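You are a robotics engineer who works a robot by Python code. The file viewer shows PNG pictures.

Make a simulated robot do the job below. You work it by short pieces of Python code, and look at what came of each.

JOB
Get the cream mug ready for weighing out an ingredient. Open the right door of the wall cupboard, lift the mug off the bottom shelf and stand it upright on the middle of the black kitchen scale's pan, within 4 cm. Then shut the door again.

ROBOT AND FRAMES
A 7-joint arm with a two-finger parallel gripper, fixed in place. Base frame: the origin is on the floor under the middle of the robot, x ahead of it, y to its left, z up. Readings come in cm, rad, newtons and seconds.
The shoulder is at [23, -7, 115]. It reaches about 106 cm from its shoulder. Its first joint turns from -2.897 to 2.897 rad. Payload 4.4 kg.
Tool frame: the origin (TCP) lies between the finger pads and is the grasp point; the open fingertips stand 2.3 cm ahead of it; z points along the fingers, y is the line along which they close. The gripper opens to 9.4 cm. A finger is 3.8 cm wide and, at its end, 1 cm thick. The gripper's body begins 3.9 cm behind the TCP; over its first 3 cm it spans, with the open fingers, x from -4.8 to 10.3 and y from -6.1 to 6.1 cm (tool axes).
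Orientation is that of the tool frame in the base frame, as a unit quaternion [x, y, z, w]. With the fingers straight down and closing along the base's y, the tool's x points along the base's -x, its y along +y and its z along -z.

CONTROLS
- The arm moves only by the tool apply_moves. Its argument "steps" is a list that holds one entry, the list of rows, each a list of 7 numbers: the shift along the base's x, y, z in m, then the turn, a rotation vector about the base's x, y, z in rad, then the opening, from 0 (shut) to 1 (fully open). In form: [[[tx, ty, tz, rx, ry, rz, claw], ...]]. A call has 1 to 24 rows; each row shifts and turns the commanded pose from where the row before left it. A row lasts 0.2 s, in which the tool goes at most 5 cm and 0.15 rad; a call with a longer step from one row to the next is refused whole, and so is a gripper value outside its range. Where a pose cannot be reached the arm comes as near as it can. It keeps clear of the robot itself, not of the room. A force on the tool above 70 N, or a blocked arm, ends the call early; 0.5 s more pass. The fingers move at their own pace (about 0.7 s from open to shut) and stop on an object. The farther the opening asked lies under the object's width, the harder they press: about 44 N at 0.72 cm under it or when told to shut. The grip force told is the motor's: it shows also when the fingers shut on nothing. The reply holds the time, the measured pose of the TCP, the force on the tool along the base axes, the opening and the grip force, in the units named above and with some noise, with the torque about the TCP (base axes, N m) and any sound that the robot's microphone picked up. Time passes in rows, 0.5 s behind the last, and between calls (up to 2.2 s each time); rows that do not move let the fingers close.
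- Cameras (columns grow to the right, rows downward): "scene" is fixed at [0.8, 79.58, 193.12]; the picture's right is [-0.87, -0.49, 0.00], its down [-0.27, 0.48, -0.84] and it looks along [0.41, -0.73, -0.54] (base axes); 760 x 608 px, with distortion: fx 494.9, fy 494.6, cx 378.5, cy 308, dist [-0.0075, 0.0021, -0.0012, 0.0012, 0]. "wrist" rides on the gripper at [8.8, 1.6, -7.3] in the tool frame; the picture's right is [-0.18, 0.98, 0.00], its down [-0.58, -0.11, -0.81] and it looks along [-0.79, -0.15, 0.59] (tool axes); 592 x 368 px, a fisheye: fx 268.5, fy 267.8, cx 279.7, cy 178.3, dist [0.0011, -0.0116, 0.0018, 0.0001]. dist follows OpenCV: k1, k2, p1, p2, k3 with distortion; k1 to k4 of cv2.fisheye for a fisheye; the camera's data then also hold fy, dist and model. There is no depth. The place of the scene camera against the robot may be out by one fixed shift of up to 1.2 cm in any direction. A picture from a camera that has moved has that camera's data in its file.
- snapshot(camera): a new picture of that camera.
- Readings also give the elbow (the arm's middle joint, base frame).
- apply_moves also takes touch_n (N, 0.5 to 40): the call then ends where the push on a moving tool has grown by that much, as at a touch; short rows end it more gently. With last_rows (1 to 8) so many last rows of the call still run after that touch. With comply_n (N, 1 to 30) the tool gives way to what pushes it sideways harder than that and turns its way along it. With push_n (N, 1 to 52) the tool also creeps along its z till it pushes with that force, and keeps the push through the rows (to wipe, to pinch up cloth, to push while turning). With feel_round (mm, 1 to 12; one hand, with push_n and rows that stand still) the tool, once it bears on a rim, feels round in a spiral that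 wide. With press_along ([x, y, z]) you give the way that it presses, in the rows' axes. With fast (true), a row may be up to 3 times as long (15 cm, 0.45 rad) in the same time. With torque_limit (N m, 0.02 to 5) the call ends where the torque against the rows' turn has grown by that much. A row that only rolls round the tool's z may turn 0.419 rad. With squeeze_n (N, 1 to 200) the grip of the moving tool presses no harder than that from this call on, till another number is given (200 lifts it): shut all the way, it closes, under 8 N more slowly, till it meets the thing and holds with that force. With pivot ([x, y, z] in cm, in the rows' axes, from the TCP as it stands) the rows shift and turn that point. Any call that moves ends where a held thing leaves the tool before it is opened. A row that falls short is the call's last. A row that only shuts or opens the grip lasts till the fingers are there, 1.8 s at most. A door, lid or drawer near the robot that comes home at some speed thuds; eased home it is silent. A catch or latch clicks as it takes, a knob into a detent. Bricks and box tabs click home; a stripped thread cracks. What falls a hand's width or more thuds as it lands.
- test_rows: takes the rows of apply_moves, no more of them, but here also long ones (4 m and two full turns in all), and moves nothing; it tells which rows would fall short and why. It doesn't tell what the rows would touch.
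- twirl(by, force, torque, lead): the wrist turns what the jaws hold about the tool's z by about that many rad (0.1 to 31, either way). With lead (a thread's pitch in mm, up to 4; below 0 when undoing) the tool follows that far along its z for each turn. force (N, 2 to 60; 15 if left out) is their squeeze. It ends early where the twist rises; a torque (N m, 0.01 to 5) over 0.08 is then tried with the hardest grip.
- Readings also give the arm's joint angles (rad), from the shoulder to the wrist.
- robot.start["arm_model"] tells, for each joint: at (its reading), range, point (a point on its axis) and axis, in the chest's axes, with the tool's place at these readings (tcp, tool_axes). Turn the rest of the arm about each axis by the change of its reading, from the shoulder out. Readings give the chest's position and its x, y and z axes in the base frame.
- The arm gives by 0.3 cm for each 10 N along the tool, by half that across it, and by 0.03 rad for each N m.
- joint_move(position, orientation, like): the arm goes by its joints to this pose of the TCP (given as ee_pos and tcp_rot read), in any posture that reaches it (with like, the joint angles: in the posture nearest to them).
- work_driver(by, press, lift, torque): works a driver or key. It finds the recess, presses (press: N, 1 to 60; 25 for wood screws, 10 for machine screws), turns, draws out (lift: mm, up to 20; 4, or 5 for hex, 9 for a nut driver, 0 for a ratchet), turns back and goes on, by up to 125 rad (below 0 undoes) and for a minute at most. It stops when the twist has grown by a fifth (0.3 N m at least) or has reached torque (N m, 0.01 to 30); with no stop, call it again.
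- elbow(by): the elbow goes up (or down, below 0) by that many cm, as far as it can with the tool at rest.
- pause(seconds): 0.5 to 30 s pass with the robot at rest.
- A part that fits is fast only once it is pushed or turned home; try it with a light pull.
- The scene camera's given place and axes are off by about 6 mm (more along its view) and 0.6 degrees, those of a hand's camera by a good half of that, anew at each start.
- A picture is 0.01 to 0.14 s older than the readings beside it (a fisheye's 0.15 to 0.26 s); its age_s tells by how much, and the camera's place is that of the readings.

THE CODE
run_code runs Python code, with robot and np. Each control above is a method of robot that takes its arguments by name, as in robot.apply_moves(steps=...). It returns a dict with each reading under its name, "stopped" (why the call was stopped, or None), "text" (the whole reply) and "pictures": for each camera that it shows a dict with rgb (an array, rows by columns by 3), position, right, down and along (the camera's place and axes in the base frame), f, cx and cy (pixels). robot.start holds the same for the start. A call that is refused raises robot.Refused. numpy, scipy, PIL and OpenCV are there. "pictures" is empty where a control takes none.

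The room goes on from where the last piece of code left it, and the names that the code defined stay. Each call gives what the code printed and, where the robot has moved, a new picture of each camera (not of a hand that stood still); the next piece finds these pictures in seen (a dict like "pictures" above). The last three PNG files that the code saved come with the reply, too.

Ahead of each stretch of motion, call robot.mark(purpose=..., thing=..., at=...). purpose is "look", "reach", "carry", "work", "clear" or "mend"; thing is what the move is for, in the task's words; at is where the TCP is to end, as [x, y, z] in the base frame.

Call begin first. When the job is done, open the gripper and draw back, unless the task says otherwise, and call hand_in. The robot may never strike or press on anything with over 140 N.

Request:
begin()

```text
The code runs in /workdir/runs/start0.
t: 0.0
ee_pos: [41.0, 22.29, 163.92]
tcp_rot: [0.0, 1.0, 0.0, -0.001]
wrist_force: [0.2, 0.1, 0.0]
wrist_torque: [0.02, -0.02, 0.0]
finger_gap: 9.38
finger_force: 0.1
joint angles: [-0.951, -0.136, 0.058, 1.307, 0.009, 1.97, 1.012]
elbow: [21.04, -8.6, 161.82]
chest position: [23.15, -0.06, 114.88]
chest axes: [[1.0, 0.0, -0.0009], [0.0, 1.0, 0.0], [0.0009, 0.0, 1.0]]
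at 0 s; pictures: scene, wrist
```

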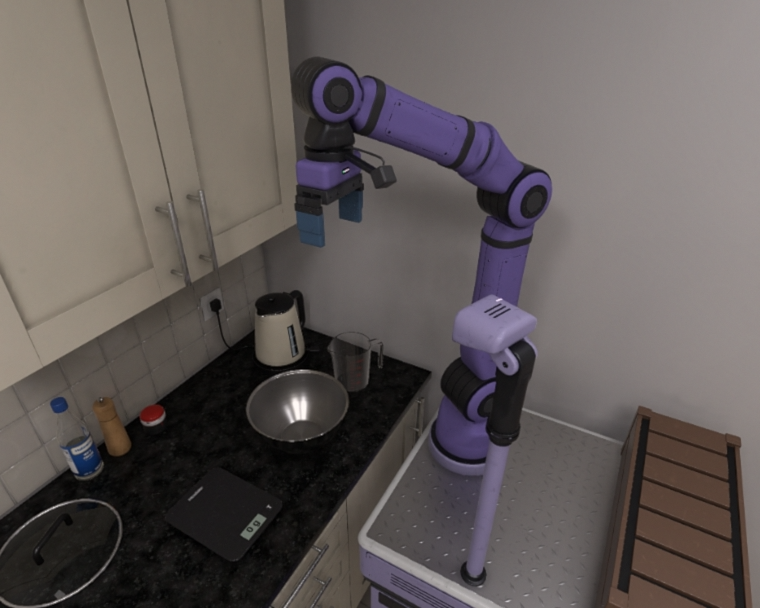

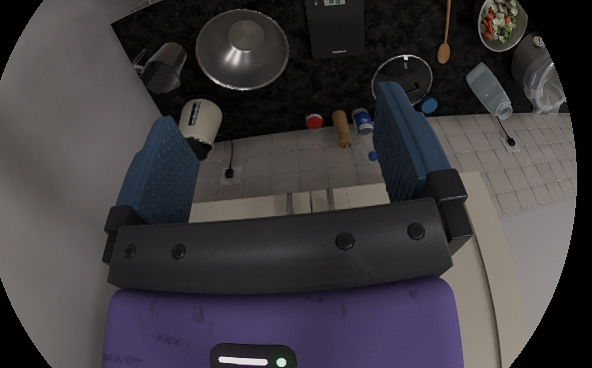

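```python
import json
print(robot.start.keys())
for k,v in robot.start.items():
    if k!='pictures': print(k, v)
for c,p in robot.start['pictures'].items():
    print(c,{k:v for k,v in p.items() if k!='rgb'})
from PIL import Image
import os
print(os.getcwd(), os.listdir('.'))
for c,p in robot.start['pictures'].items():
    im=Image.fromarray(p['rgb']); im.resize((im.width*2,im.height*2),Image.LANCZOS).save(f'{c}0.png')
```

```text
dict_keys(['stopped', 'text', 't', 'ee_pos', 'tcp_rot', 'wrist_force', 'wrist_torque', 'finger_gap', 'finger_force', 'joint angles', 'elbow', 'chest position', 'chest axes', 'pictures', 'arm_model'])
stopped None
text t: 0.0
ee_pos: [41.0, 22.29, 163.92]
tcp_rot: [0.0, 1.0, 0.0, -0.001]
wrist_force: [0.2, 0.1, 0.0]
wrist_torque: [0.02, -0.02, 0.0]
finger_gap: 9.38
finger_force: 0.1
joint angles: [-0.951, -0.136, 0.058, 1.307, 0.009, 1.97, 1.012]
elbow: [21.04, -8.6, 161.82]
chest position: [23.15, -0.06, 114.88]
chest axes: [[1.0, 0.0, -0.0009], [0.0, 1.0, 0.0], [0.0009, 0.0, 1.0]]
t 0.0
ee_pos [41.0, 22.29, 163.92]
tcp_rot [0.0, 1.0, 0.0, -0.001]
wrist_force [0.2, 0.1, 0.0]
wrist_torque [0.02, -0.02, 0.0]
finger_gap 9.38
finger_force 0.1
joint angles [-0.951, -0.136, 0.058, 1.307, 0.009, 1.97, 1.012]
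elbow [21.04, -8.6, 161.82]
chest position [23.15, -0.06, 114.88]
chest axes [[1.0, 0.0, -0.0009], [0.0, 1.0, 0.0], [0.0009, 0.0, 1.0]]
arm_model {'at': [-0.95155, -0.13614, 0.05725, 1.30778, 0.00838, 1.96978, 1.01159], 'range': [[-2.86234, 2.86234], [-1.46608, 2.05949], [-2.56563, 2.56563], [0.03491, 2.56563], [-2.86234, 2.86234], [-2.00713, 2.00713], [-3.00197, 3.00197]], 'point': [[-0.09, -7.0, -15.95], [-0.1, -7.0, 0.05], [-1.22, -8.55, 13.91], [-1.61, -8.64, 46.82], [3.96, 0.34, 55.83], [17.7, 22.31, 66.76], [17.71, 22.31, 59.76]], 'axis': [[0.0009, 0.0, -1.0], [-0.8143, 0.5804, -0.0007], [-0.0796, -0.1105, 0.9907], [-0.8459, 0.5332, -0.0085], [0.4885, 0.7811, 0.3889], [-0.8477, 0.5305, -0.0008], [0.0009, 0.0, -1.0]], 'slides': [False, False, False, False, False, False, False], 'tcp': [17.72, 22.31, 49.06], 'tool_axes': [[-1.0, 0.0, -0.0009], [0.0, 1.0, 0.0], [0.0009, 0.0, -1.0]]}
scene {'position': array([  0.8 ,  79.58, 193.12]), 'right': array([-0.8721, -0.4894,  0.    ]), 'down': array([-0.2667,  0.4752, -0.8385]), 'along': array([ 0.4103, -0.7312, -0.5449]), 'f': 494.9, 'cx': 378.5, 'cy': 308.0, 'fy': 494.6, 'dist': array([-0.0075,  0.0021, -0.0012,  0.0012,  0.    ]), 'model': 'radial', 'age_s': 0.092}
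wrist {'position': array([ 32.23,  23.97, 171.27]), 'right': array([1.846e-01, 9.828e-01, 1.000e-04]), 'down': array([ 0.5824, -0.1096,  0.8055]), 'along': array([ 0.7917, -0.1486, -0.5926]), 'f': 268.5, 'cx': 279.7, 'cy': 178.3, 'fy': 267.8, 'dist': array([ 0.0011, -0.0116,  0.0018,  0.0001]), 'model': 'fisheye', 'age_s': 0.219}
/workdir/runs/start0 ['now.json', '.link', '.new', '.mark', '.shown', 'printed.txt', 'pics']
at 0 s; pictures: scene0.png, wrist0.png
```

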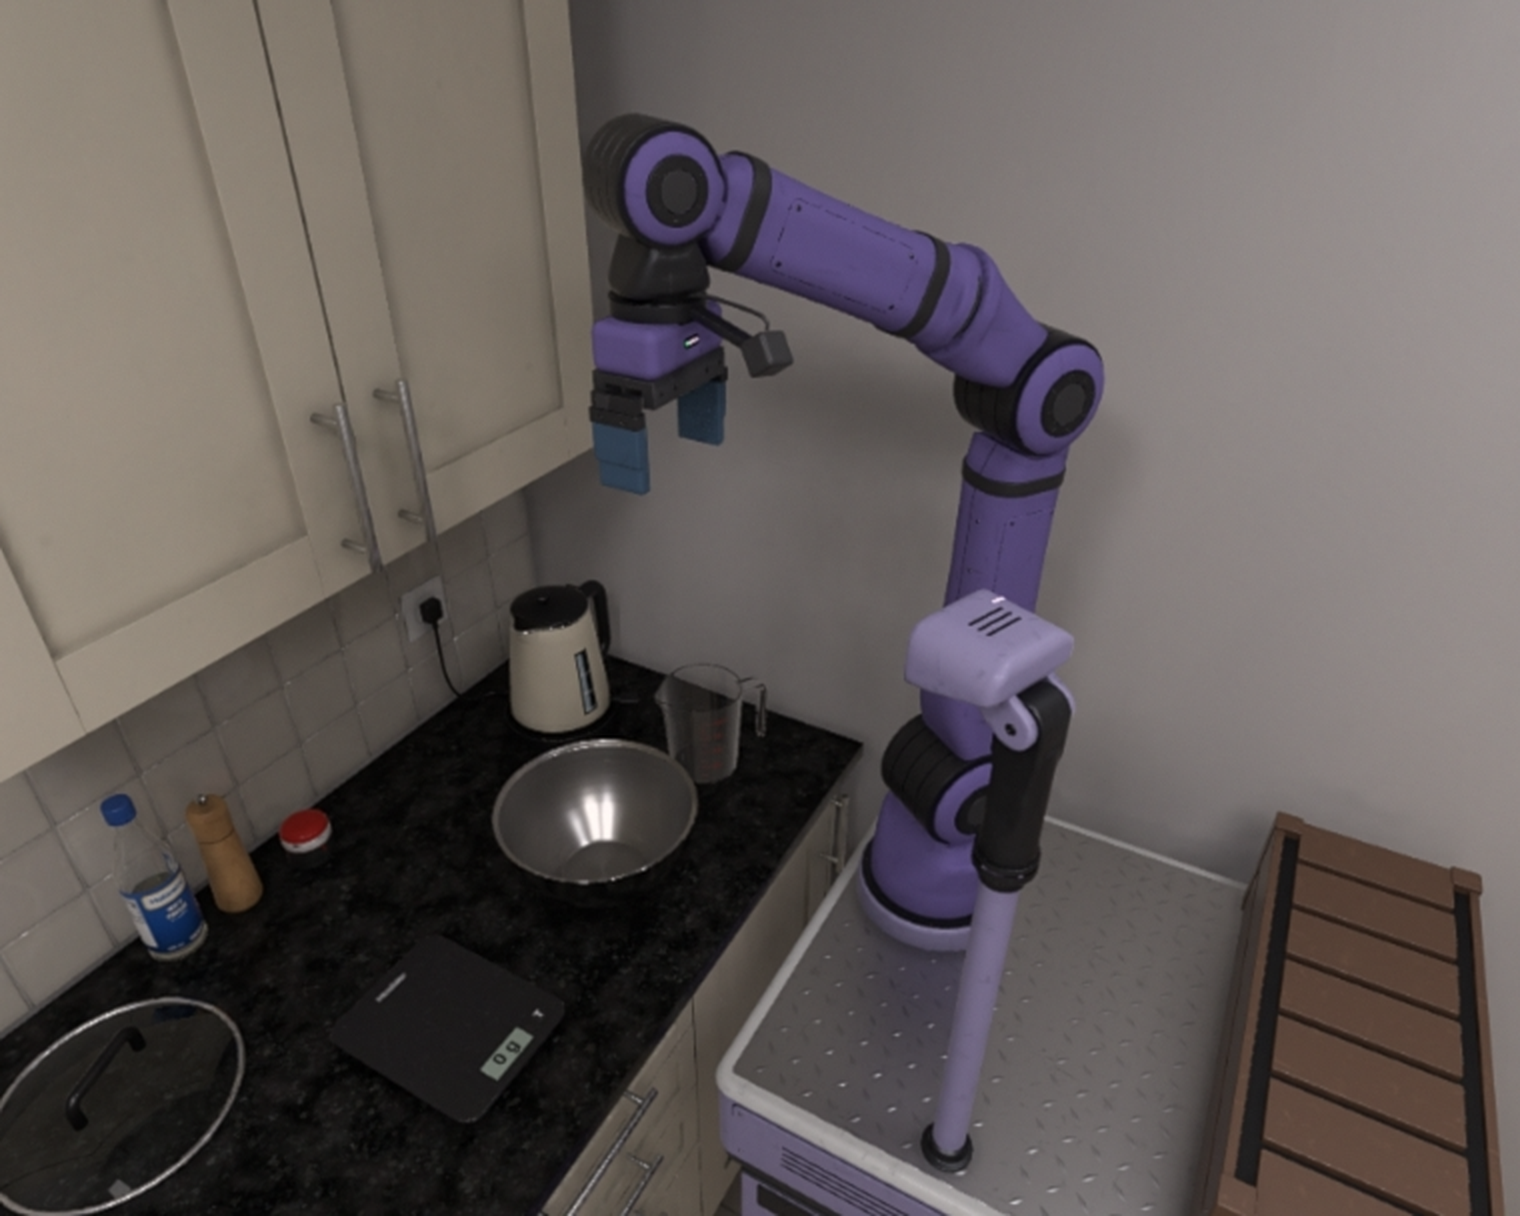

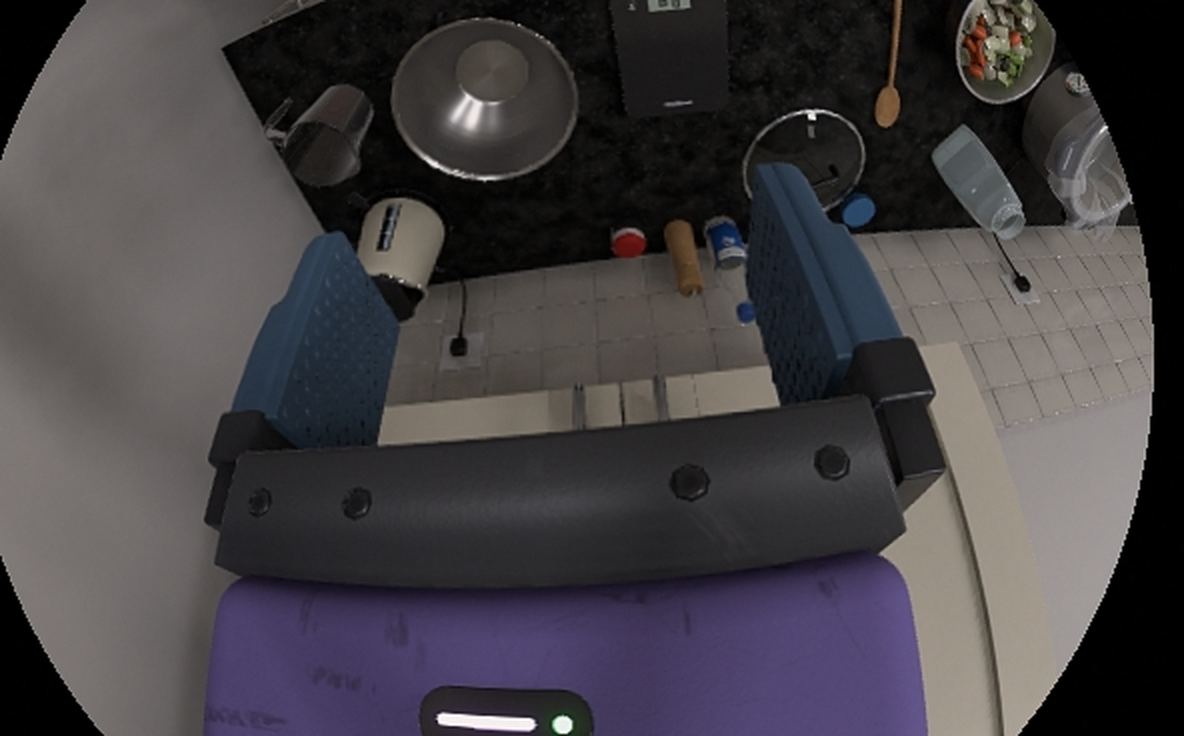

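```python
import cv2
from scipy.spatial.transform import Rotation as Rot
from PIL import ImageDraw
def Kof(p): return np.array([[p['f'],0,p['cx']],[0,p.get('fy',p['f']),p['cy']],[0,0,1.]])
def Rof(p): return np.array([p['right'],p['down'],p['along']],float)
def ray(p,u,v):
    pt=np.array([[[u,v]]],float)
    if p['model']=='fisheye':
        x=(u-p['cx'])/p['f']; y=(v-p['cy'])/p['fy']; td=np.hypot(x,y); k=p['dist']; th=td
        for _ in range(20):
            th=td/(1+k[0]*th**2+k[1]*th**4+k[2]*th**6+k[3]*th**8)
        d=np.array([np.sin(th)*x/max(td,1e-9),np.sin(th)*y/max(td,1e-9),np.cos(th)])
    else:
        n=cv2.undistortPoints(pt,Kof(p),np.array(p['dist'],float))[0,0]; d=np.array([n[0],n[1],1])
    d=Rof(p).T@d
    return np.array(p['position'],float), d/np.linalg.norm(d)
def proj(p,X):
    X=np.atleast_2d(np.array(X,float)); c=(X-p['position'])@Rof(p).T
    if p['model']=='fisheye':
        r=np.hypot(c[:,0],c[:,1]); th=np.arctan2(r,c[:,2]); k=p['dist']
        td=th*(1+k[0]*th**2+k[1]*th**4+k[2]*th**6+k[3]*th**8)
        return np.c_[p['cx']+p['f']*td*c[:,0]/r, p['cy']+p['fy']*td*c[:,1]/r]
    return cv2.projectPoints(c,np.zeros(3),np.zeros(3),Kof(p),np.array(p['dist'],float))[0][:,0]
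def tri(*obs):
    A=np.zeros((3,3));b=np.zeros(3);rs=[]
    for p,u,v in obs:
        o,d=ray(p,u,v);M=np.eye(3)-np.outer(d,d);A+=M;b+=M@o;rs.append((o,M))
    X=np.linalg.solve(A,b)
    return X.round(2),[round(float(np.linalg.norm(M@(X-o))),2) for o,M in rs]
def onpl(p,u,v,ax,val):
    o,d=ray(p,u,v);return (o+d*(val-o[ax])/d[ax]).round(2)
def crop(p,box,s,name,gain=1.0,grid=10,pts=None,gamma=1.0):
    a=np.clip(255*(p['rgb']/255.*gain)**gamma,0,255).astype(np.uint8)
    im=Image.fromarray(a).crop(box); im=im.resize((im.width*s,im.height*s),Image.BICUBIC)
    d=ImageDraw.Draw(im)
    for u in range(-(-box[0]//grid)*grid,box[2],grid):
        x=(u+.5-box[0])*s; d.line([x,0,x,8],fill='yellow'); d.text((x+2,8),str(u),fill='yellow')
    for v in range(-(-box[1]//grid)*grid,box[3],grid):
        y=(v+.5-box[1])*s; d.line([0,y,8,y],fill='yellow'); d.text((10,y-5),str(v),fill='yellow')
    for u in range(-(-box[0]//grid)*grid,box[2],grid):
        for v in range(-(-box[1]//grid)*grid,box[3],grid):
            x=(u+.5-box[0])*s;y=(v+.5-box[1])*s; d.point([x,y],fill='yellow')
    if pts is not None:
        for u,v in pts:
            x=(u+.5-box[0])*s;y=(v+.5-box[1])*s; d.ellipse([x-1.5,y-1.5,x+1.5,y+1.5],fill='red')
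    im.save(name)
S0=robot.start['pictures']['scene'];W0=robot.start['pictures']['wrist']
crop(S0,(140,170,310,310),7,'a.png',1.3)
crop(W0,(260,170,400,230),8,'b.png',1.3)
crop(S0,(150,450,300,575),8,'c.png',2,gamma=0.7)
```

```text
at 0 s; pictures: a.png, b.png, c.png
```

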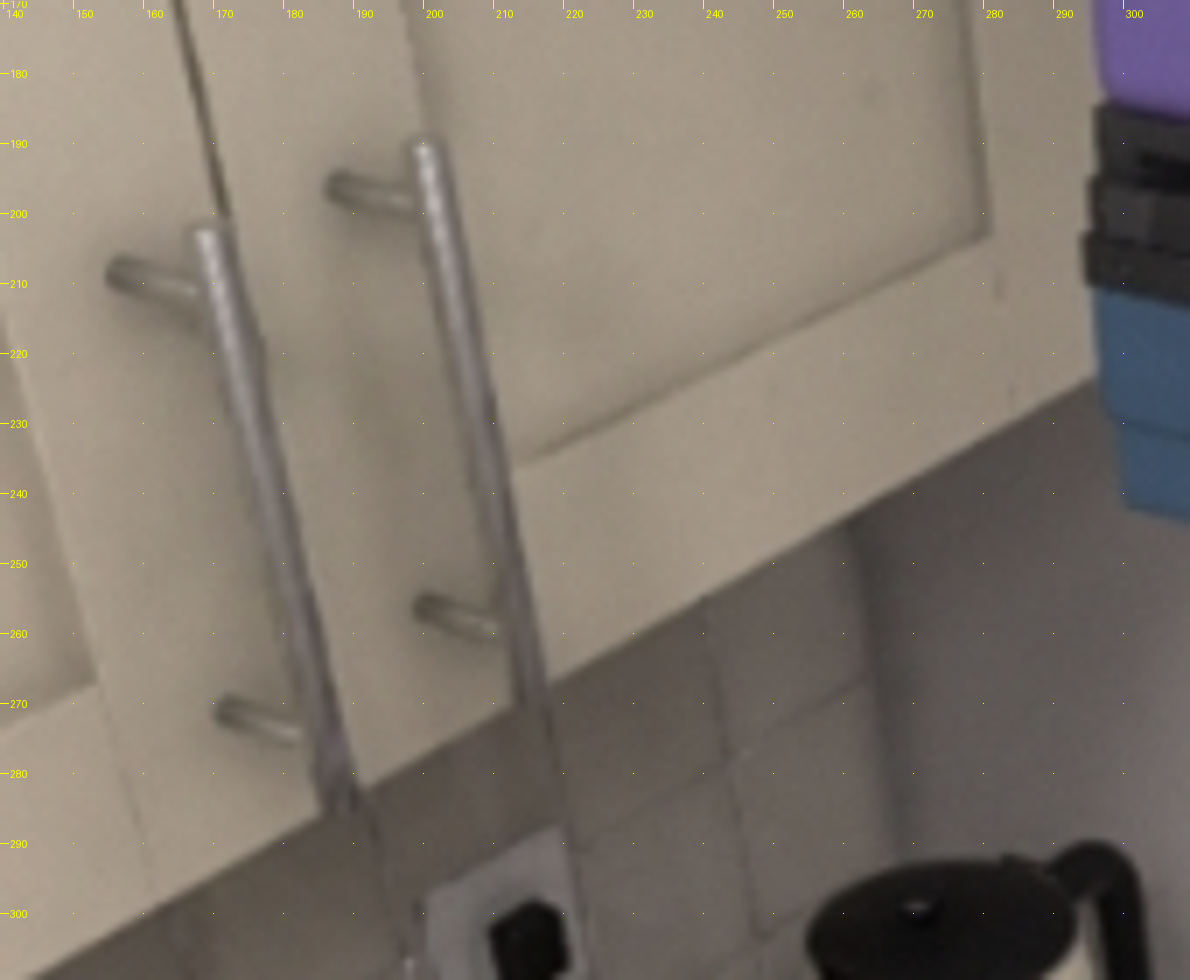

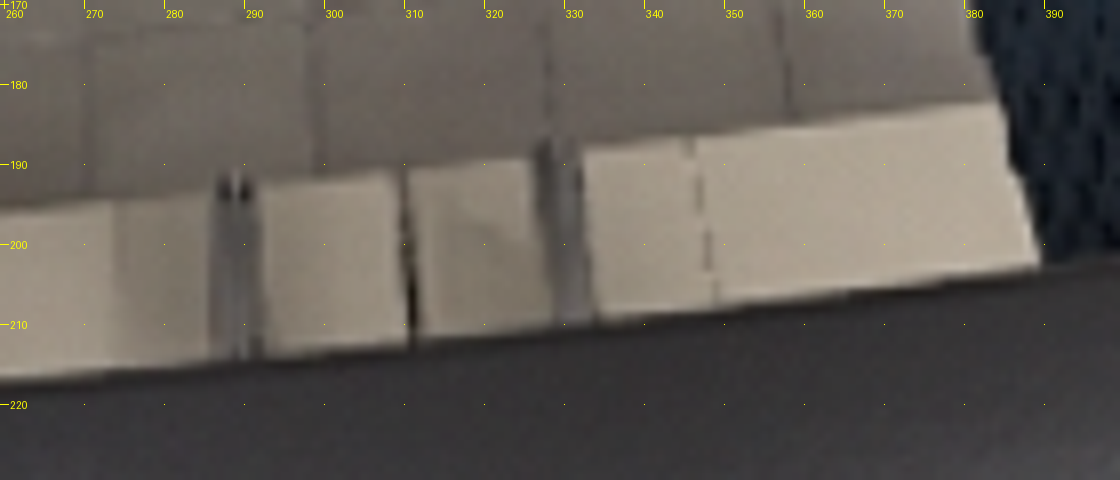

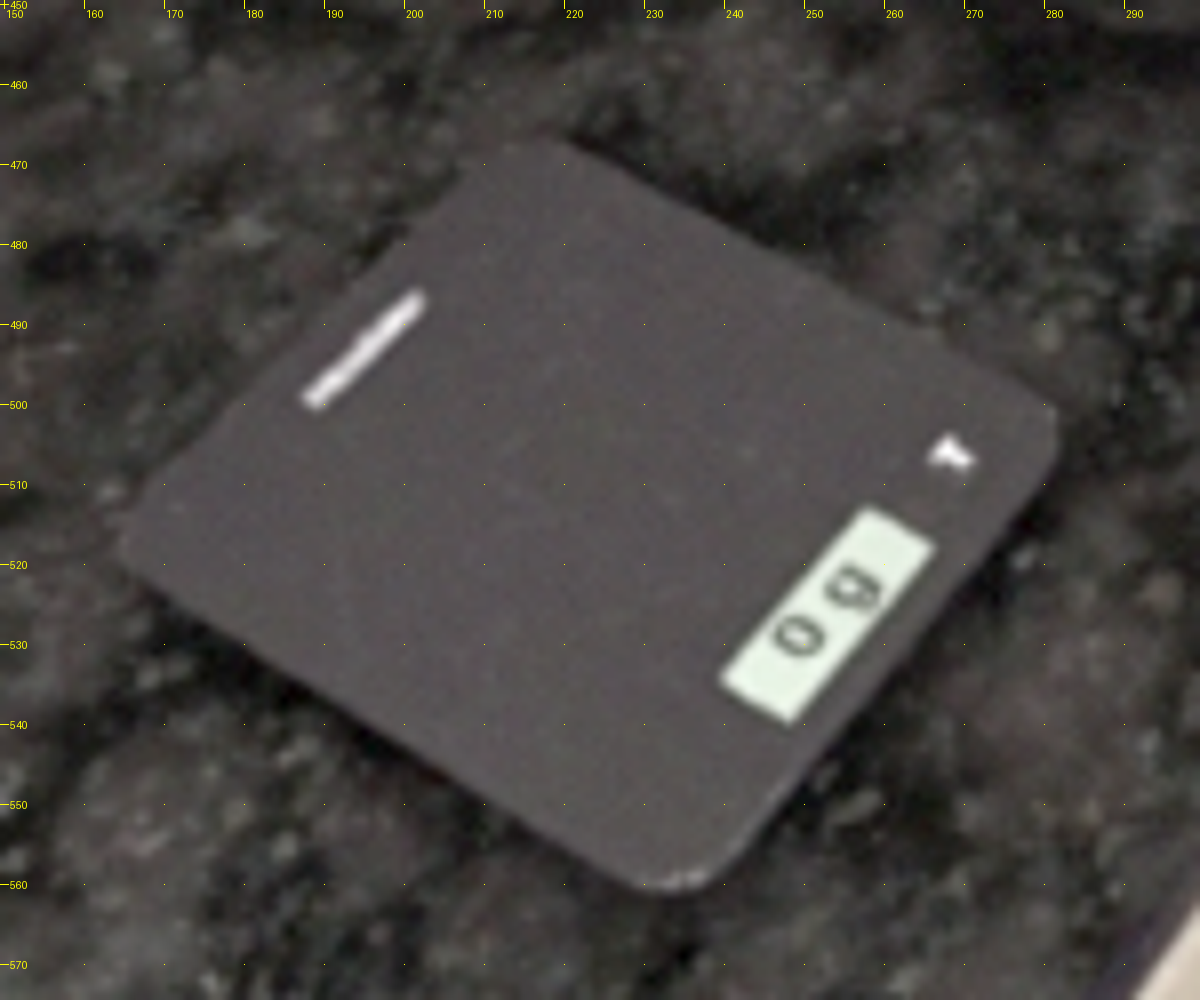

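```python
crop(W0,(290,0,380,70),12,'a.png',2,gamma=0.7)
crop(W0,(90,0,300,200),5,'b.png',1.5,gamma=0.8)
crop(S0,(230,0,330,260),4,'c.png',1.3)
print('R handle bottom',tri((S0,215.5,270),(W0,288.8,192.5)))
print('L handle bottom',tri((S0,188,284.5),(W0,329.2,188)))
print('gap bottom',tri((S0,189,283.5),(W0,309.7,190.5)))
print('logo',tri((S0,195,493),(W0,338.7,51.3)))
print('plug',tri((S0,215,304),(W0,229,173)))
print('red lid',tri((S0,152,413),(W0,314,121.5)))
print('counter corner',tri((S0,431,372),(W0,111,24)))
print('mill top',tri((S0,101,399.5),(W0,346.5,146)))
```

```text
R handle bottom (array([ 73.74,  17.93, 144.04]), [0.25, 0.25])
L handle bottom (array([ 73.36,  25.45, 144.4 ]), [0.38, 0.38])
gap bottom (array([ 78.13,  21.61, 141.32]), [0.38, 0.38])
logo (array([74.83, 35.8 , 91.63]), [0.77, 0.77])
plug (array([111.6 , -11.39, 107.24]), [0.66, 0.66])
red lid (array([102.54,  24.46,  94.32]), [0.85, 0.85])
counter corner (array([ 44.9 , -35.04,  90.1 ]), [0.92, 0.92])
mill top (array([104.1 ,  34.84, 107.27]), [0.67, 0.67])
at 0 s; pictures: a.png, b.png, c.png
```

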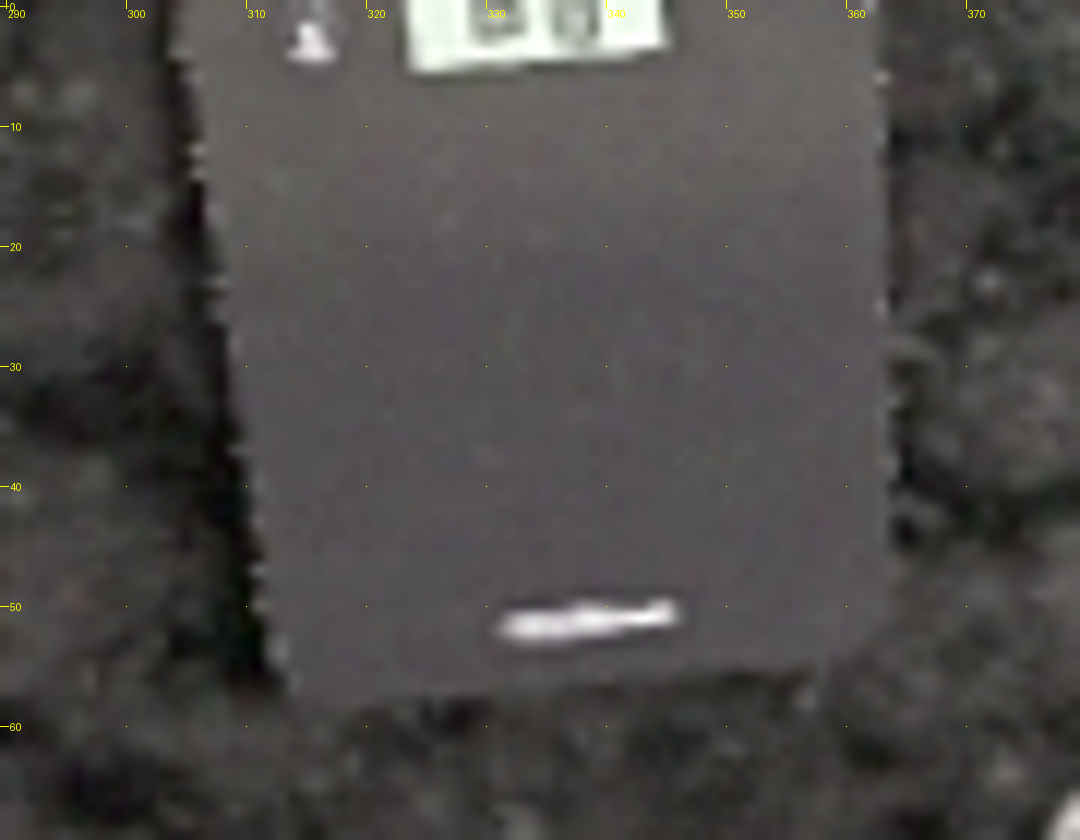

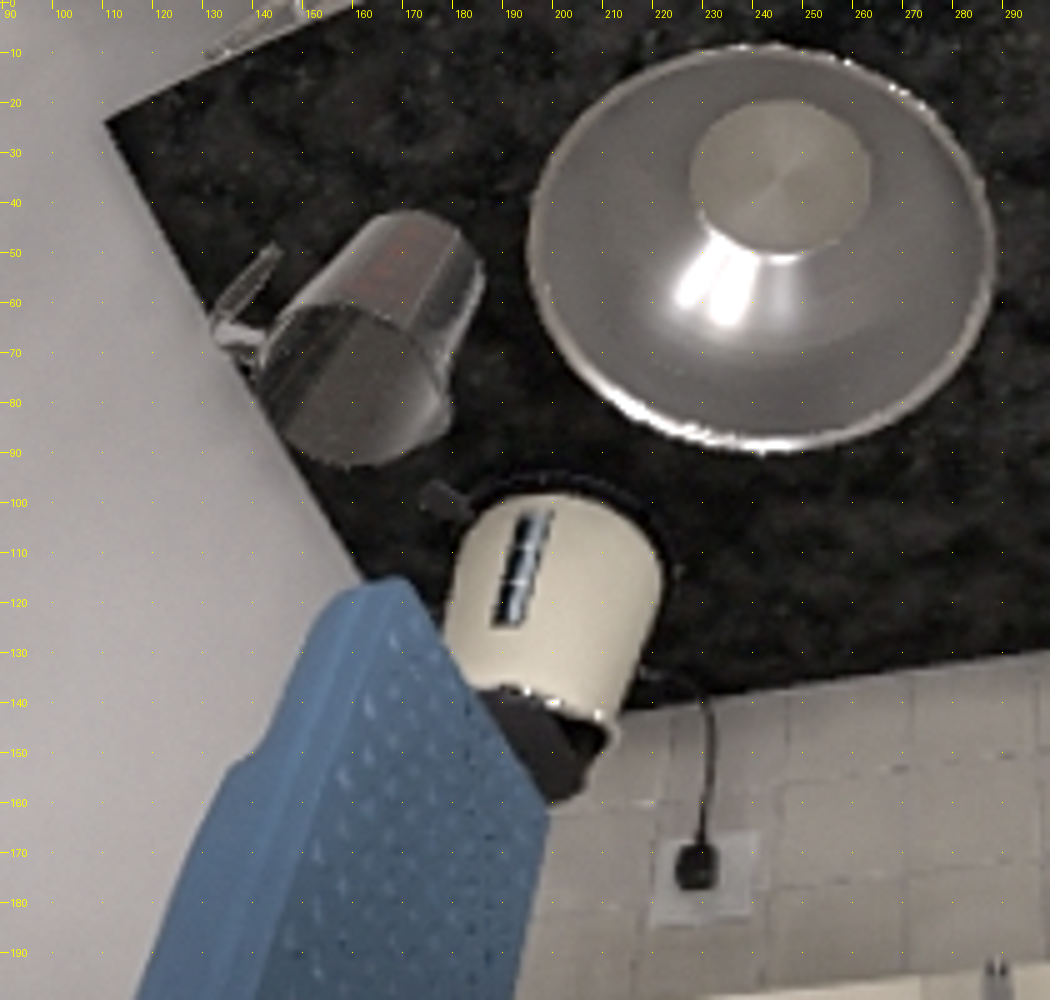

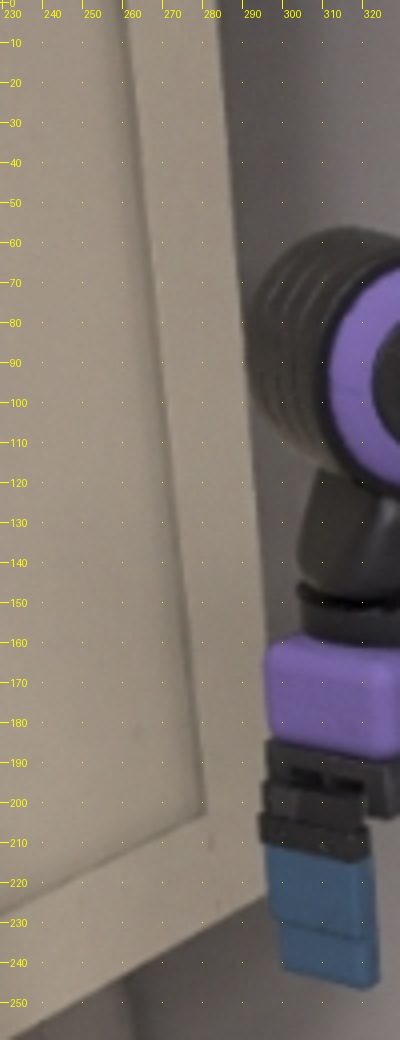

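```python
print('T',tri((S0,268.3,505.8),(W0,315.4,3.2)))
print('disp1',tri((S0,257.5,512.5),(W0,323.8,5.6)))
print('disp2',tri((S0,239.3,534.3),(W0,345.2,3.4)))
z=141.5
for uv in [(0,390),(42,366),(145,309),(189,283.5),(250,249),(295,224)]: print('S bottom edge',onpl(S0,*uv,2,z))
for uv in [(192,203),(260,195.5),(309.7,190.5),(383,182),(479,171)]: print('W bottom edge',onpl(W0,*uv,2,z))
for X in (77.5,78.1):
  for uv in [(284,2),(288,60),(295,150),(165,170),(129,0),(187,196),(199.5,256),(156,208.5),(171.5,271),(281,203),(213,236.5)]: print(X,uv,onpl(S0,*uv,0,X))
print('handle top',onpl(S0,200,190.5,0,73.7),onpl(S0,215.5,270,0,73.7))
for uv in [(213,463),(286,502),(235,566),(160,517)]: print('scale',onpl(S0,*uv,2,92))
for uv in [(431,372),(346,497),(272,605)]: print('counter edge',onpl(S0,*uv,2,90))
for uv in [(431,372),(305,328)]: print('wall edge',onpl(S0,*uv,2,90))
for uv in [(111,24),(162,116),(240,138),(300,129),(440,115)]: print('wall edge W',onpl(W0,*uv,2,90))
# robot features
for X in [(41+1.9,22.29+5.7,161.62),(41-1.9,22.29+5.7,161.62),(41-1.9,22.29+4.7,161.62),(41+1.9,22.29-4.7,161.62),(41-1.9,22.29-4.7,161.62),(32.23,23.97,171.27),(23,-7,115),(21.04,-8.6,161.82),(23,-7,90),(23,-7,85)]: print(X,proj(S0,X))
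for z in (80,85,90,95): print('mast foot',onpl(S0,474,576,2,z))
crop(S0,(280,130,410,260),8,'a.png',1.5,pts=proj(S0,[(41+1.9,22.29+5.7,161.62),(41-1.9,22.29+5.7,161.62),(41-1.9,22.29+4.7,161.62),(41+1.9,22.29-4.7,161.62),(41-1.9,22.29-4.7,161.62),(32.23,23.97,171.27)]))
```

```text
T (array([56.93, 30.17, 92.47]), [0.74, 0.74])
disp1 (array([58.15, 32.55, 92.04]), [0.77, 0.77])
disp2 (array([57.88, 38.86, 92.38]), [0.73, 0.73])
S bottom edge [ 78.93  58.9  141.5 ]
S bottom edge [ 78.94  52.32 141.5 ]
S bottom edge [ 78.44  32.53 141.5 ]
S bottom edge [ 78.54  21.46 141.5 ]
S bottom edge [ 78.41   2.92 141.5 ]
S bottom edge [ 78.12 -13.95 141.5 ]
W bottom edge [ 77.57  -4.51 141.5 ]
W bottom edge [ 77.14  11.42 141.5 ]
W bottom edge [ 77.18  21.65 141.5 ]
W bottom edge [ 77.07  36.67 141.5 ]
W bottom edge [ 77.48  60.5  141.5 ]
77.5 (284, 2) [ 77.5  -16.63 190.47]
77.5 (288, 60) [ 77.5  -16.27 179.59]
77.5 (295, 150) [ 77.5  -15.91 160.07]
77.5 (165, 170) [ 77.5   21.56 165.48]
77.5 (129, 0) [ 77.5   20.87 191.5 ]
77.5 (187, 196) [ 77.5   18.05 159.47]
77.5 (199.5, 256) [ 77.5   18.2  146.69]
77.5 (156, 208.5) [ 77.5   25.34 159.47]
77.5 (171.5, 271) [ 77.5   25.48 146.65]
77.5 (281, 203) [ 77.5   -8.72 149.08]
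77.5 (213, 236.5) [ 77.5   13.76 149.27]
78.1 (284, 2) [ 78.1  -17.38 190.45]
78.1 (288, 60) [ 78.1  -17.02 179.48]
78.1 (295, 150) [ 78.1  -16.65 159.81]
78.1 (165, 170) [ 78.1   21.1  165.26]
78.1 (129, 0) [ 78.1   20.41 191.49]
78.1 (187, 196) [ 78.1   17.56 159.21]
78.1 (199.5, 256) [ 78.1   17.72 146.32]
78.1 (156, 208.5) [ 78.1   24.92 159.21]
78.1 (171.5, 271) [ 78.1   25.05 146.29]
78.1 (281, 203) [ 78.1   -9.41 148.73]
78.1 (213, 236.5) [ 78.1   13.24 148.93]
handle top [ 73.7   17.93 161.19] [ 73.7   18.08 144.37]
scale [78.22 27.39 92.  ]
scale [55.01 27.3  92.  ]
scale [54.7  44.73 92.  ]
scale [77.56 44.58 92.  ]
counter edge [ 45.5  -34.29  90.  ]
counter edge [44.33 18.05 90.  ]
counter edge [43.79 46.4  90.  ]
wall edge [ 45.5  -34.29  90.  ]
wall edge [ 95.06 -34.29  90.  ]
wall edge W [ 44.27 -35.86  90.  ]
wall edge W [ 88.86 -36.28  90.  ]
wall edge W [108.89  -7.75  90.  ]
wall edge W [108.5   18.19  90.  ]
wall edge W [108.01  80.46  90.  ]
(42.9, 27.99, 161.62) [[299.9088807  244.04415738]]
(39.1, 27.99, 161.62) [[321.37476464 249.72739962]]
(39.1, 26.99, 161.62) [[325.35304943 247.02840391]]
(42.9, 17.59, 161.62) [[338.95565367 219.47887373]]
(39.1, 17.59, 161.62) [[359.12979762 224.11718423]]
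(32.23, 23.97, 171.27) [[377.06656051 183.38142444]]
(23, -7, 115) [[477.54478474 387.24978632]]
(21.04, -8.6, 161.82) [[519.11581792 191.96391711]]
(23, -7, 90) [[467.02005851 459.27738943]]
(23, -7, 85) [[465.17901636 471.87003038]]
mast foot [11.74 15.48 80.  ]
mast foot [11.25 18.31 85.  ]
mast foot [10.77 21.14 90.  ]
mast foot [10.29 23.98 95.  ]
at 0 s; pictures: a.png
```

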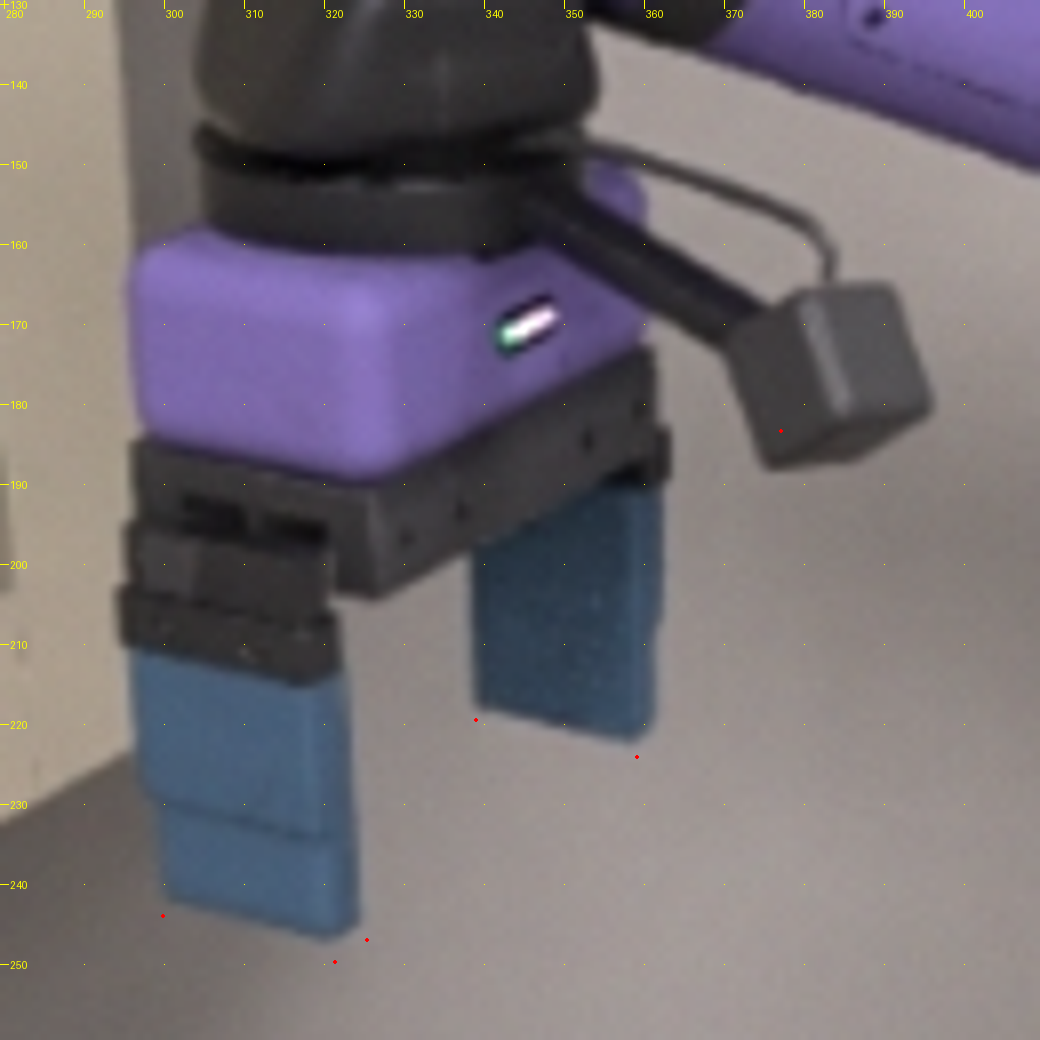

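```python
AM=robot.start['arm_model'];CP=np.array(robot.start['chest position']);CA=np.array(robot.start['chest axes']).T
Q0=np.array(AM['at']);PT=np.array(AM['point']);AX=np.array(AM['axis']);AX/=np.linalg.norm(AX,axis=1)[:,None];RG=np.array(AM['range'])
def fk(q):
    R=np.eye(3);t=np.zeros(3);pts=[];axs=[]
    for i in range(7):
        pts.append(CP+CA@(R@PT[i]+t));axs.append(CA@R@AX[i])
        Ri=Rot.from_rotvec(AX[i]*(q[i]-Q0[i])).as_matrix()
        t=R@(PT[i]-Ri@PT[i])+t;R=R@Ri
    return CP+CA@(R@np.array(AM['tcp'])+t), CA@R@np.array(AM['tool_axes']).T, np.array(pts),np.array(axs)
def ik(q,p,R,n=30):
    q=np.array(q,float)
    for _ in range(n):
        P,Rr,pts,axs=fk(q)
        e=np.r_[(p-P)/100,Rot.from_matrix(R@Rr.T).as_rotvec()]
        if np.linalg.norm(e)<1e-5:break
        J=np.r_[np.cross(axs,(P-pts)/100).T,axs.T]
        dq=J.T@np.linalg.solve(J@J.T+1e-5*np.eye(6),e)
        dq*=min(1,0.2/np.abs(dq).max());q=np.clip(q+dq,RG[:,0],RG[:,1])
    return q,np.linalg.norm(e)
def ori(yaw,pitch,roll=0):
    # camera on top; yaw about z (deg), pitch downward (deg)
    B=np.array([[0,0,1.],[0,-1,0],[1,0,0]]).T
    return (Rot.from_euler('z',yaw,degrees=True)*Rot.from_euler('y',pitch,degrees=True)).as_matrix()@B@Rot.from_euler('z',roll,degrees=True).as_matrix()
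def rows_from(p0,R0,poses):
    rows=[];p=np.array(p0,float);R=R0
    for P,Rr,c in poses:
        rows.append([*((np.array(P)-p)/100),*Rot.from_matrix(Rr@R.T).as_rotvec(),c]);p=np.array(P,float);R=Rr
    return [[float(x) for x in r] for r in rows]
def sim(q,poses,every=2):
    for i,(P,R,c) in enumerate(poses):
        q,e=ik(q,np.array(P),R);_,_,pts,_=fk(q)
        if i%every==0 or i==len(poses)-1: print(i,'tcp',np.round(P,1),'q',q.round(2),'el',pts[3].round(0),'wr',pts[5].round(0),'e',round(e,3))
    return q
np.set_printoptions(suppress=True,linewidth=200)
p0=np.array(robot.start['ee_pos']);R0=Rot.from_quat(robot.start['tcp_rot']).as_matrix()
print(fk(Q0)[:2])
for sg in (1,-1):
    poses=[]
    for s in np.linspace(0,1,25)[1:]:
        poses.append((p0+(np.array([62,18,156])-p0)*s,ori(0,90-70*s,sg*180*(1-s)),1))
    print('sg',sg);q=sim(Q0,poses,4)
    r=robot.test_rows(steps=[rows_from(p0,R0,poses)]);print(r)
```

```text
(array([ 40.914154,  22.25    , 163.924052]), array([[-1.00000081,  0.        ,  0.        ],
       [ 0.        ,  1.        ,  0.        ],
       [ 0.        ,  0.        , -1.00000081]]))
sg 1
0 tcp [ 41.9  22.1 163.6] q [-0.96 -0.14  0.05  1.32 -0.04  1.93  0.86] el [ 21.  -9. 162.] wr [ 41.  22. 181.] e 0.0
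4 tcp [ 45.4  21.4 162.3] q [-1.01 -0.17  0.    1.4  -0.22  1.77  0.3 ] el [ 21. -10. 162.] wr [ 41.  21. 179.] e 0.0
8 tcp [ 48.9  20.7 161. ] q [-1.05 -0.21 -0.04  1.5  -0.39  1.59 -0.23] el [ 20. -12. 161.] wr [ 41.  21. 177.] e 0.0
12 tcp [ 52.4  20.  159.6] q [-1.1  -0.24 -0.09  1.61 -0.58  1.41 -0.71] el [ 20. -14. 161.] wr [ 41.  20. 174.] e 0.0
16 tcp [ 55.9  19.3 158.3] q [-1.14 -0.26 -0.14  1.72 -0.78  1.22 -1.14] el [ 20. -15. 161.] wr [ 42.  19. 170.] e 0.0
20 tcp [ 59.4  18.5 157. ] q [-1.15 -0.28 -0.19  1.83 -1.03  1.05 -1.51] el [ 20. -15. 161.] wr [ 44.  19. 166.] e 0.0
23 tcp [ 62.  18. 156.] q [-1.13 -0.27 -0.22  1.91 -1.25  0.94 -1.74] el [ 20. -15. 161.] wr [ 45.  18. 162.] e 0.0
{'stopped': None, 'text': 'every row is in reach', 'every row is in reach': '', 'pictures': {}}
sg -1
0 tcp [ 41.9  22.1 163.6] q [-0.94 -0.14  0.07  1.32 -0.04  1.93  1.12] el [ 21.  -9. 162.] wr [ 41.  22. 181.] e 0.0
4 tcp [ 45.4  21.4 162.3] q [-0.87 -0.18  0.11  1.4  -0.19  1.76  1.58] el [ 20. -10. 162.] wr [ 41.  21. 179.] e 0.0
8 tcp [ 48.9  20.7 161. ] q [-0.78 -0.21  0.15  1.5  -0.33  1.57  2.07] el [ 19. -11. 161.] wr [ 41.  21. 177.] e 0.0
12 tcp [ 52.4  20.  159.6] q [-0.68 -0.25  0.21  1.61 -0.46  1.35  2.6 ] el [ 17. -11. 161.] wr [ 41.  20. 174.] e 0.0
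16 tcp [ 55.9  19.3 158.3] q [-0.11 -0.33  0.55  1.72 -0.4   1.04  3.  ] el [ 11.  -6. 160.] wr [ 42.  19. 170.] e 0.013
20 tcp [ 59.4  18.5 157. ] q [ 0.63 -0.63  0.82  1.83  0.22  0.7   3.  ] el [  5.  10. 154.] wr [ 44.  19. 166.] e 0.0
23 tcp [ 62.  18. 156.] q [ 0.88 -0.79  0.84  1.91  0.7   0.57  3.  ] el [  6.  19. 150.] wr [ 45.  18. 162.] e 0.0
{'stopped': None, 'text': "would fall short: row 22, 23, 24 (row 22: the arm would meet the robot's body; short by 0.5 cm and 0.07 rad; another posture of the arm reaches the last pose)", 'would fall short': "row 22, 23, 24 (row 22: the arm would meet the robot's body; short by 0.5 cm and 0.07 rad; another posture of the arm reaches the last pose)", 'pictures': {}}
at 0 s; pictures: scene, wrist
```

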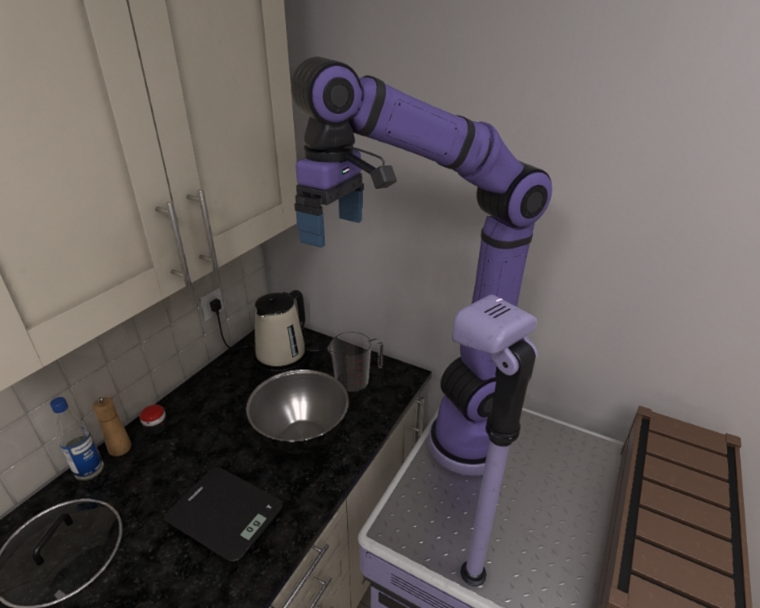

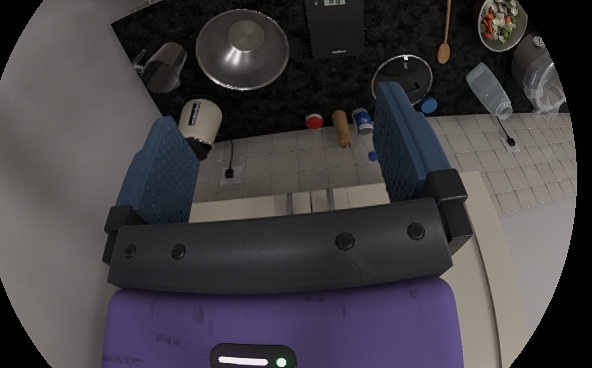

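```python
H=np.array([78,-16.]);HB=np.array([73.7,18.])
def hpos(th,z=153):
    c,s=np.cos(np.radians(th)),np.sin(np.radians(th));r=HB-H
    return np.r_[H+[c*r[0]-s*r[1],s*r[0]+c*r[1]],z]
for pitch in (10,20):
    poses=[]
    for s in np.linspace(0,1,9)[1:]:
        poses.append((p0+(np.array([64,18,154])-p0)*s,ori(0,90-(90-pitch)*s,180*(1-s)),1))
    poses.append((hpos(0),ori(0,pitch),1))
    for th in np.linspace(0,85,15)[1:]:
        poses.append((hpos(th),ori(22*np.sin(th/85*np.pi/2),pitch),1))
    print('pitch',pitch);q=sim(Q0,poses,2)
    r=robot.test_rows(steps=[rows_from(p0,R0,poses)]);print(r['text'])
```

```text
pitch 10
0 tcp [ 43.9  21.8 162.7] q [-0.98 -0.16  0.03  1.37 -0.15  1.83  0.57] el [ 21. -10. 162.] wr [ 41.  22. 180.] e 0.0
2 tcp [ 49.6  20.7 160.2] q [-1.05 -0.22 -0.04  1.55 -0.45  1.53 -0.21] el [ 20. -13. 161.] wr [ 41.  21. 176.] e 0.0
4 tcp [ 55.4  19.6 157.7] q [-1.11 -0.27 -0.11  1.74 -0.79  1.21 -0.85] el [ 20. -15. 161.] wr [ 42.  20. 169.] e 0.0
6 tcp [ 61.1  18.5 155.2] q [-1.09 -0.27 -0.16  1.93 -1.25  0.95 -1.32] el [ 20. -15. 161.] wr [ 44.  19. 161.] e 0.0
8 tcp [ 73.7  18.  153. ] q [-0.99 -0.09 -0.32  1.89 -1.62  0.67 -1.41] el [ 24.  -8. 162.] wr [ 56.  18. 156.] e 0.0
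10 tcp [ 66.6  16.3 153. ] q [-1.03 -0.25 -0.26  2.04 -1.63  0.69 -1.43] el [ 20. -14. 161.] wr [ 49.  15. 156.] e 0.0
12 tcp [ 60.1  13.2 153. ] q [-1.05 -0.43 -0.21  2.17 -1.59  0.7  -1.51] el [ 16. -21. 159.] wr [ 43.  10. 156.] e 0.0
14 tcp [ 54.4   8.8 153. ] q [-1.07 -0.62 -0.18  2.27 -1.5   0.69 -1.66] el [ 12. -28. 155.] wr [ 37.   5. 156.] e 0.0
16 tcp [ 49.7   3.3 153. ] q [-1.11 -0.83 -0.18  2.33 -1.36  0.71 -1.87] el [ 10. -36. 150.] wr [ 33.  -2. 156.] e 0.0
18 tcp [ 46.2  -3.1 153. ] q [-1.16 -1.03 -0.19  2.36 -1.23  0.78 -2.11] el [  9. -42. 142.] wr [ 30.  -9. 156.] e 0.0
20 tcp [ 44.2 -10.1 153. ] q [-1.21 -1.21 -0.22  2.34 -1.12  0.89 -2.33] el [  9. -47. 135.] wr [ 28. -16. 156.] e 0.0
22 tcp [ 43.8 -17.3 153. ] q [-1.25 -1.36 -0.25  2.28 -1.07  0.99 -2.53] el [ 10. -50. 129.] wr [ 28. -24. 156.] e 0.0
every row is in reach
pitch 20
0 tcp [ 43.9  21.8 162.7] q [-0.98 -0.16  0.02  1.37 -0.13  1.85  0.57] el [ 21. -10. 162.] wr [ 41.  22. 180.] e 0.0
2 tcp [ 49.6  20.7 160.2] q [-1.05 -0.21 -0.05  1.52 -0.39  1.57 -0.23] el [ 21. -12. 161.] wr [ 42.  21. 176.] e 0.0
4 tcp [ 55.4  19.6 157.7] q [-1.11 -0.25 -0.13  1.69 -0.67  1.27 -0.93] el [ 20. -14. 161.] wr [ 43.  20. 171.] e 0.0
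6 tcp [ 61.1  18.5 155.2] q [-1.12 -0.25 -0.21  1.86 -1.04  0.99 -1.49] el [ 20. -14. 161.] wr [ 46.  19. 164.] e 0.0
8 tcp [ 73.7  18.  153. ] q [-1.05 -0.08 -0.39  1.81 -1.25  0.67 -1.75] el [ 24.  -8. 162.] wr [ 57.  18. 159.] e 0.0
10 tcp [ 66.6  16.3 153. ] q [-1.09 -0.25 -0.32  1.96 -1.29  0.71 -1.75] el [ 21. -14. 161.] wr [ 50.  15. 159.] e 0.0
12 tcp [ 60.1  13.2 153. ] q [-1.12 -0.43 -0.26  2.09 -1.27  0.75 -1.81] el [ 17. -22. 159.] wr [ 44.  10. 159.] e 0.0
14 tcp [ 54.4   8.8 153. ] q [-1.15 -0.62 -0.22  2.19 -1.21  0.79 -1.92] el [ 14. -29. 155.] wr [ 38.   5. 159.] e 0.0
16 tcp [ 49.7   3.3 153. ] q [-1.19 -0.81 -0.2   2.25 -1.13  0.86 -2.07] el [ 12. -36. 150.] wr [ 34.  -2. 159.] e 0.0
18 tcp [ 46.2  -3.1 153. ] q [-1.23 -1.   -0.2   2.28 -1.04  0.95 -2.25] el [ 11. -42. 144.] wr [ 31.  -9. 159.] e 0.0
20 tcp [ 44.2 -10.1 153. ] q [-1.25 -1.17 -0.21  2.26 -0.98  1.05 -2.42] el [ 11. -47. 137.] wr [ 29. -16. 159.] e 0.0
22 tcp [ 43.8 -17.3 153. ] q [-1.27 -1.3  -0.25  2.21 -0.96  1.16 -2.59] el [ 11. -49. 131.] wr [ 28. -24. 159.] e 0.0
every row is in reach
at 0 s; pictures: scene, wrist
```

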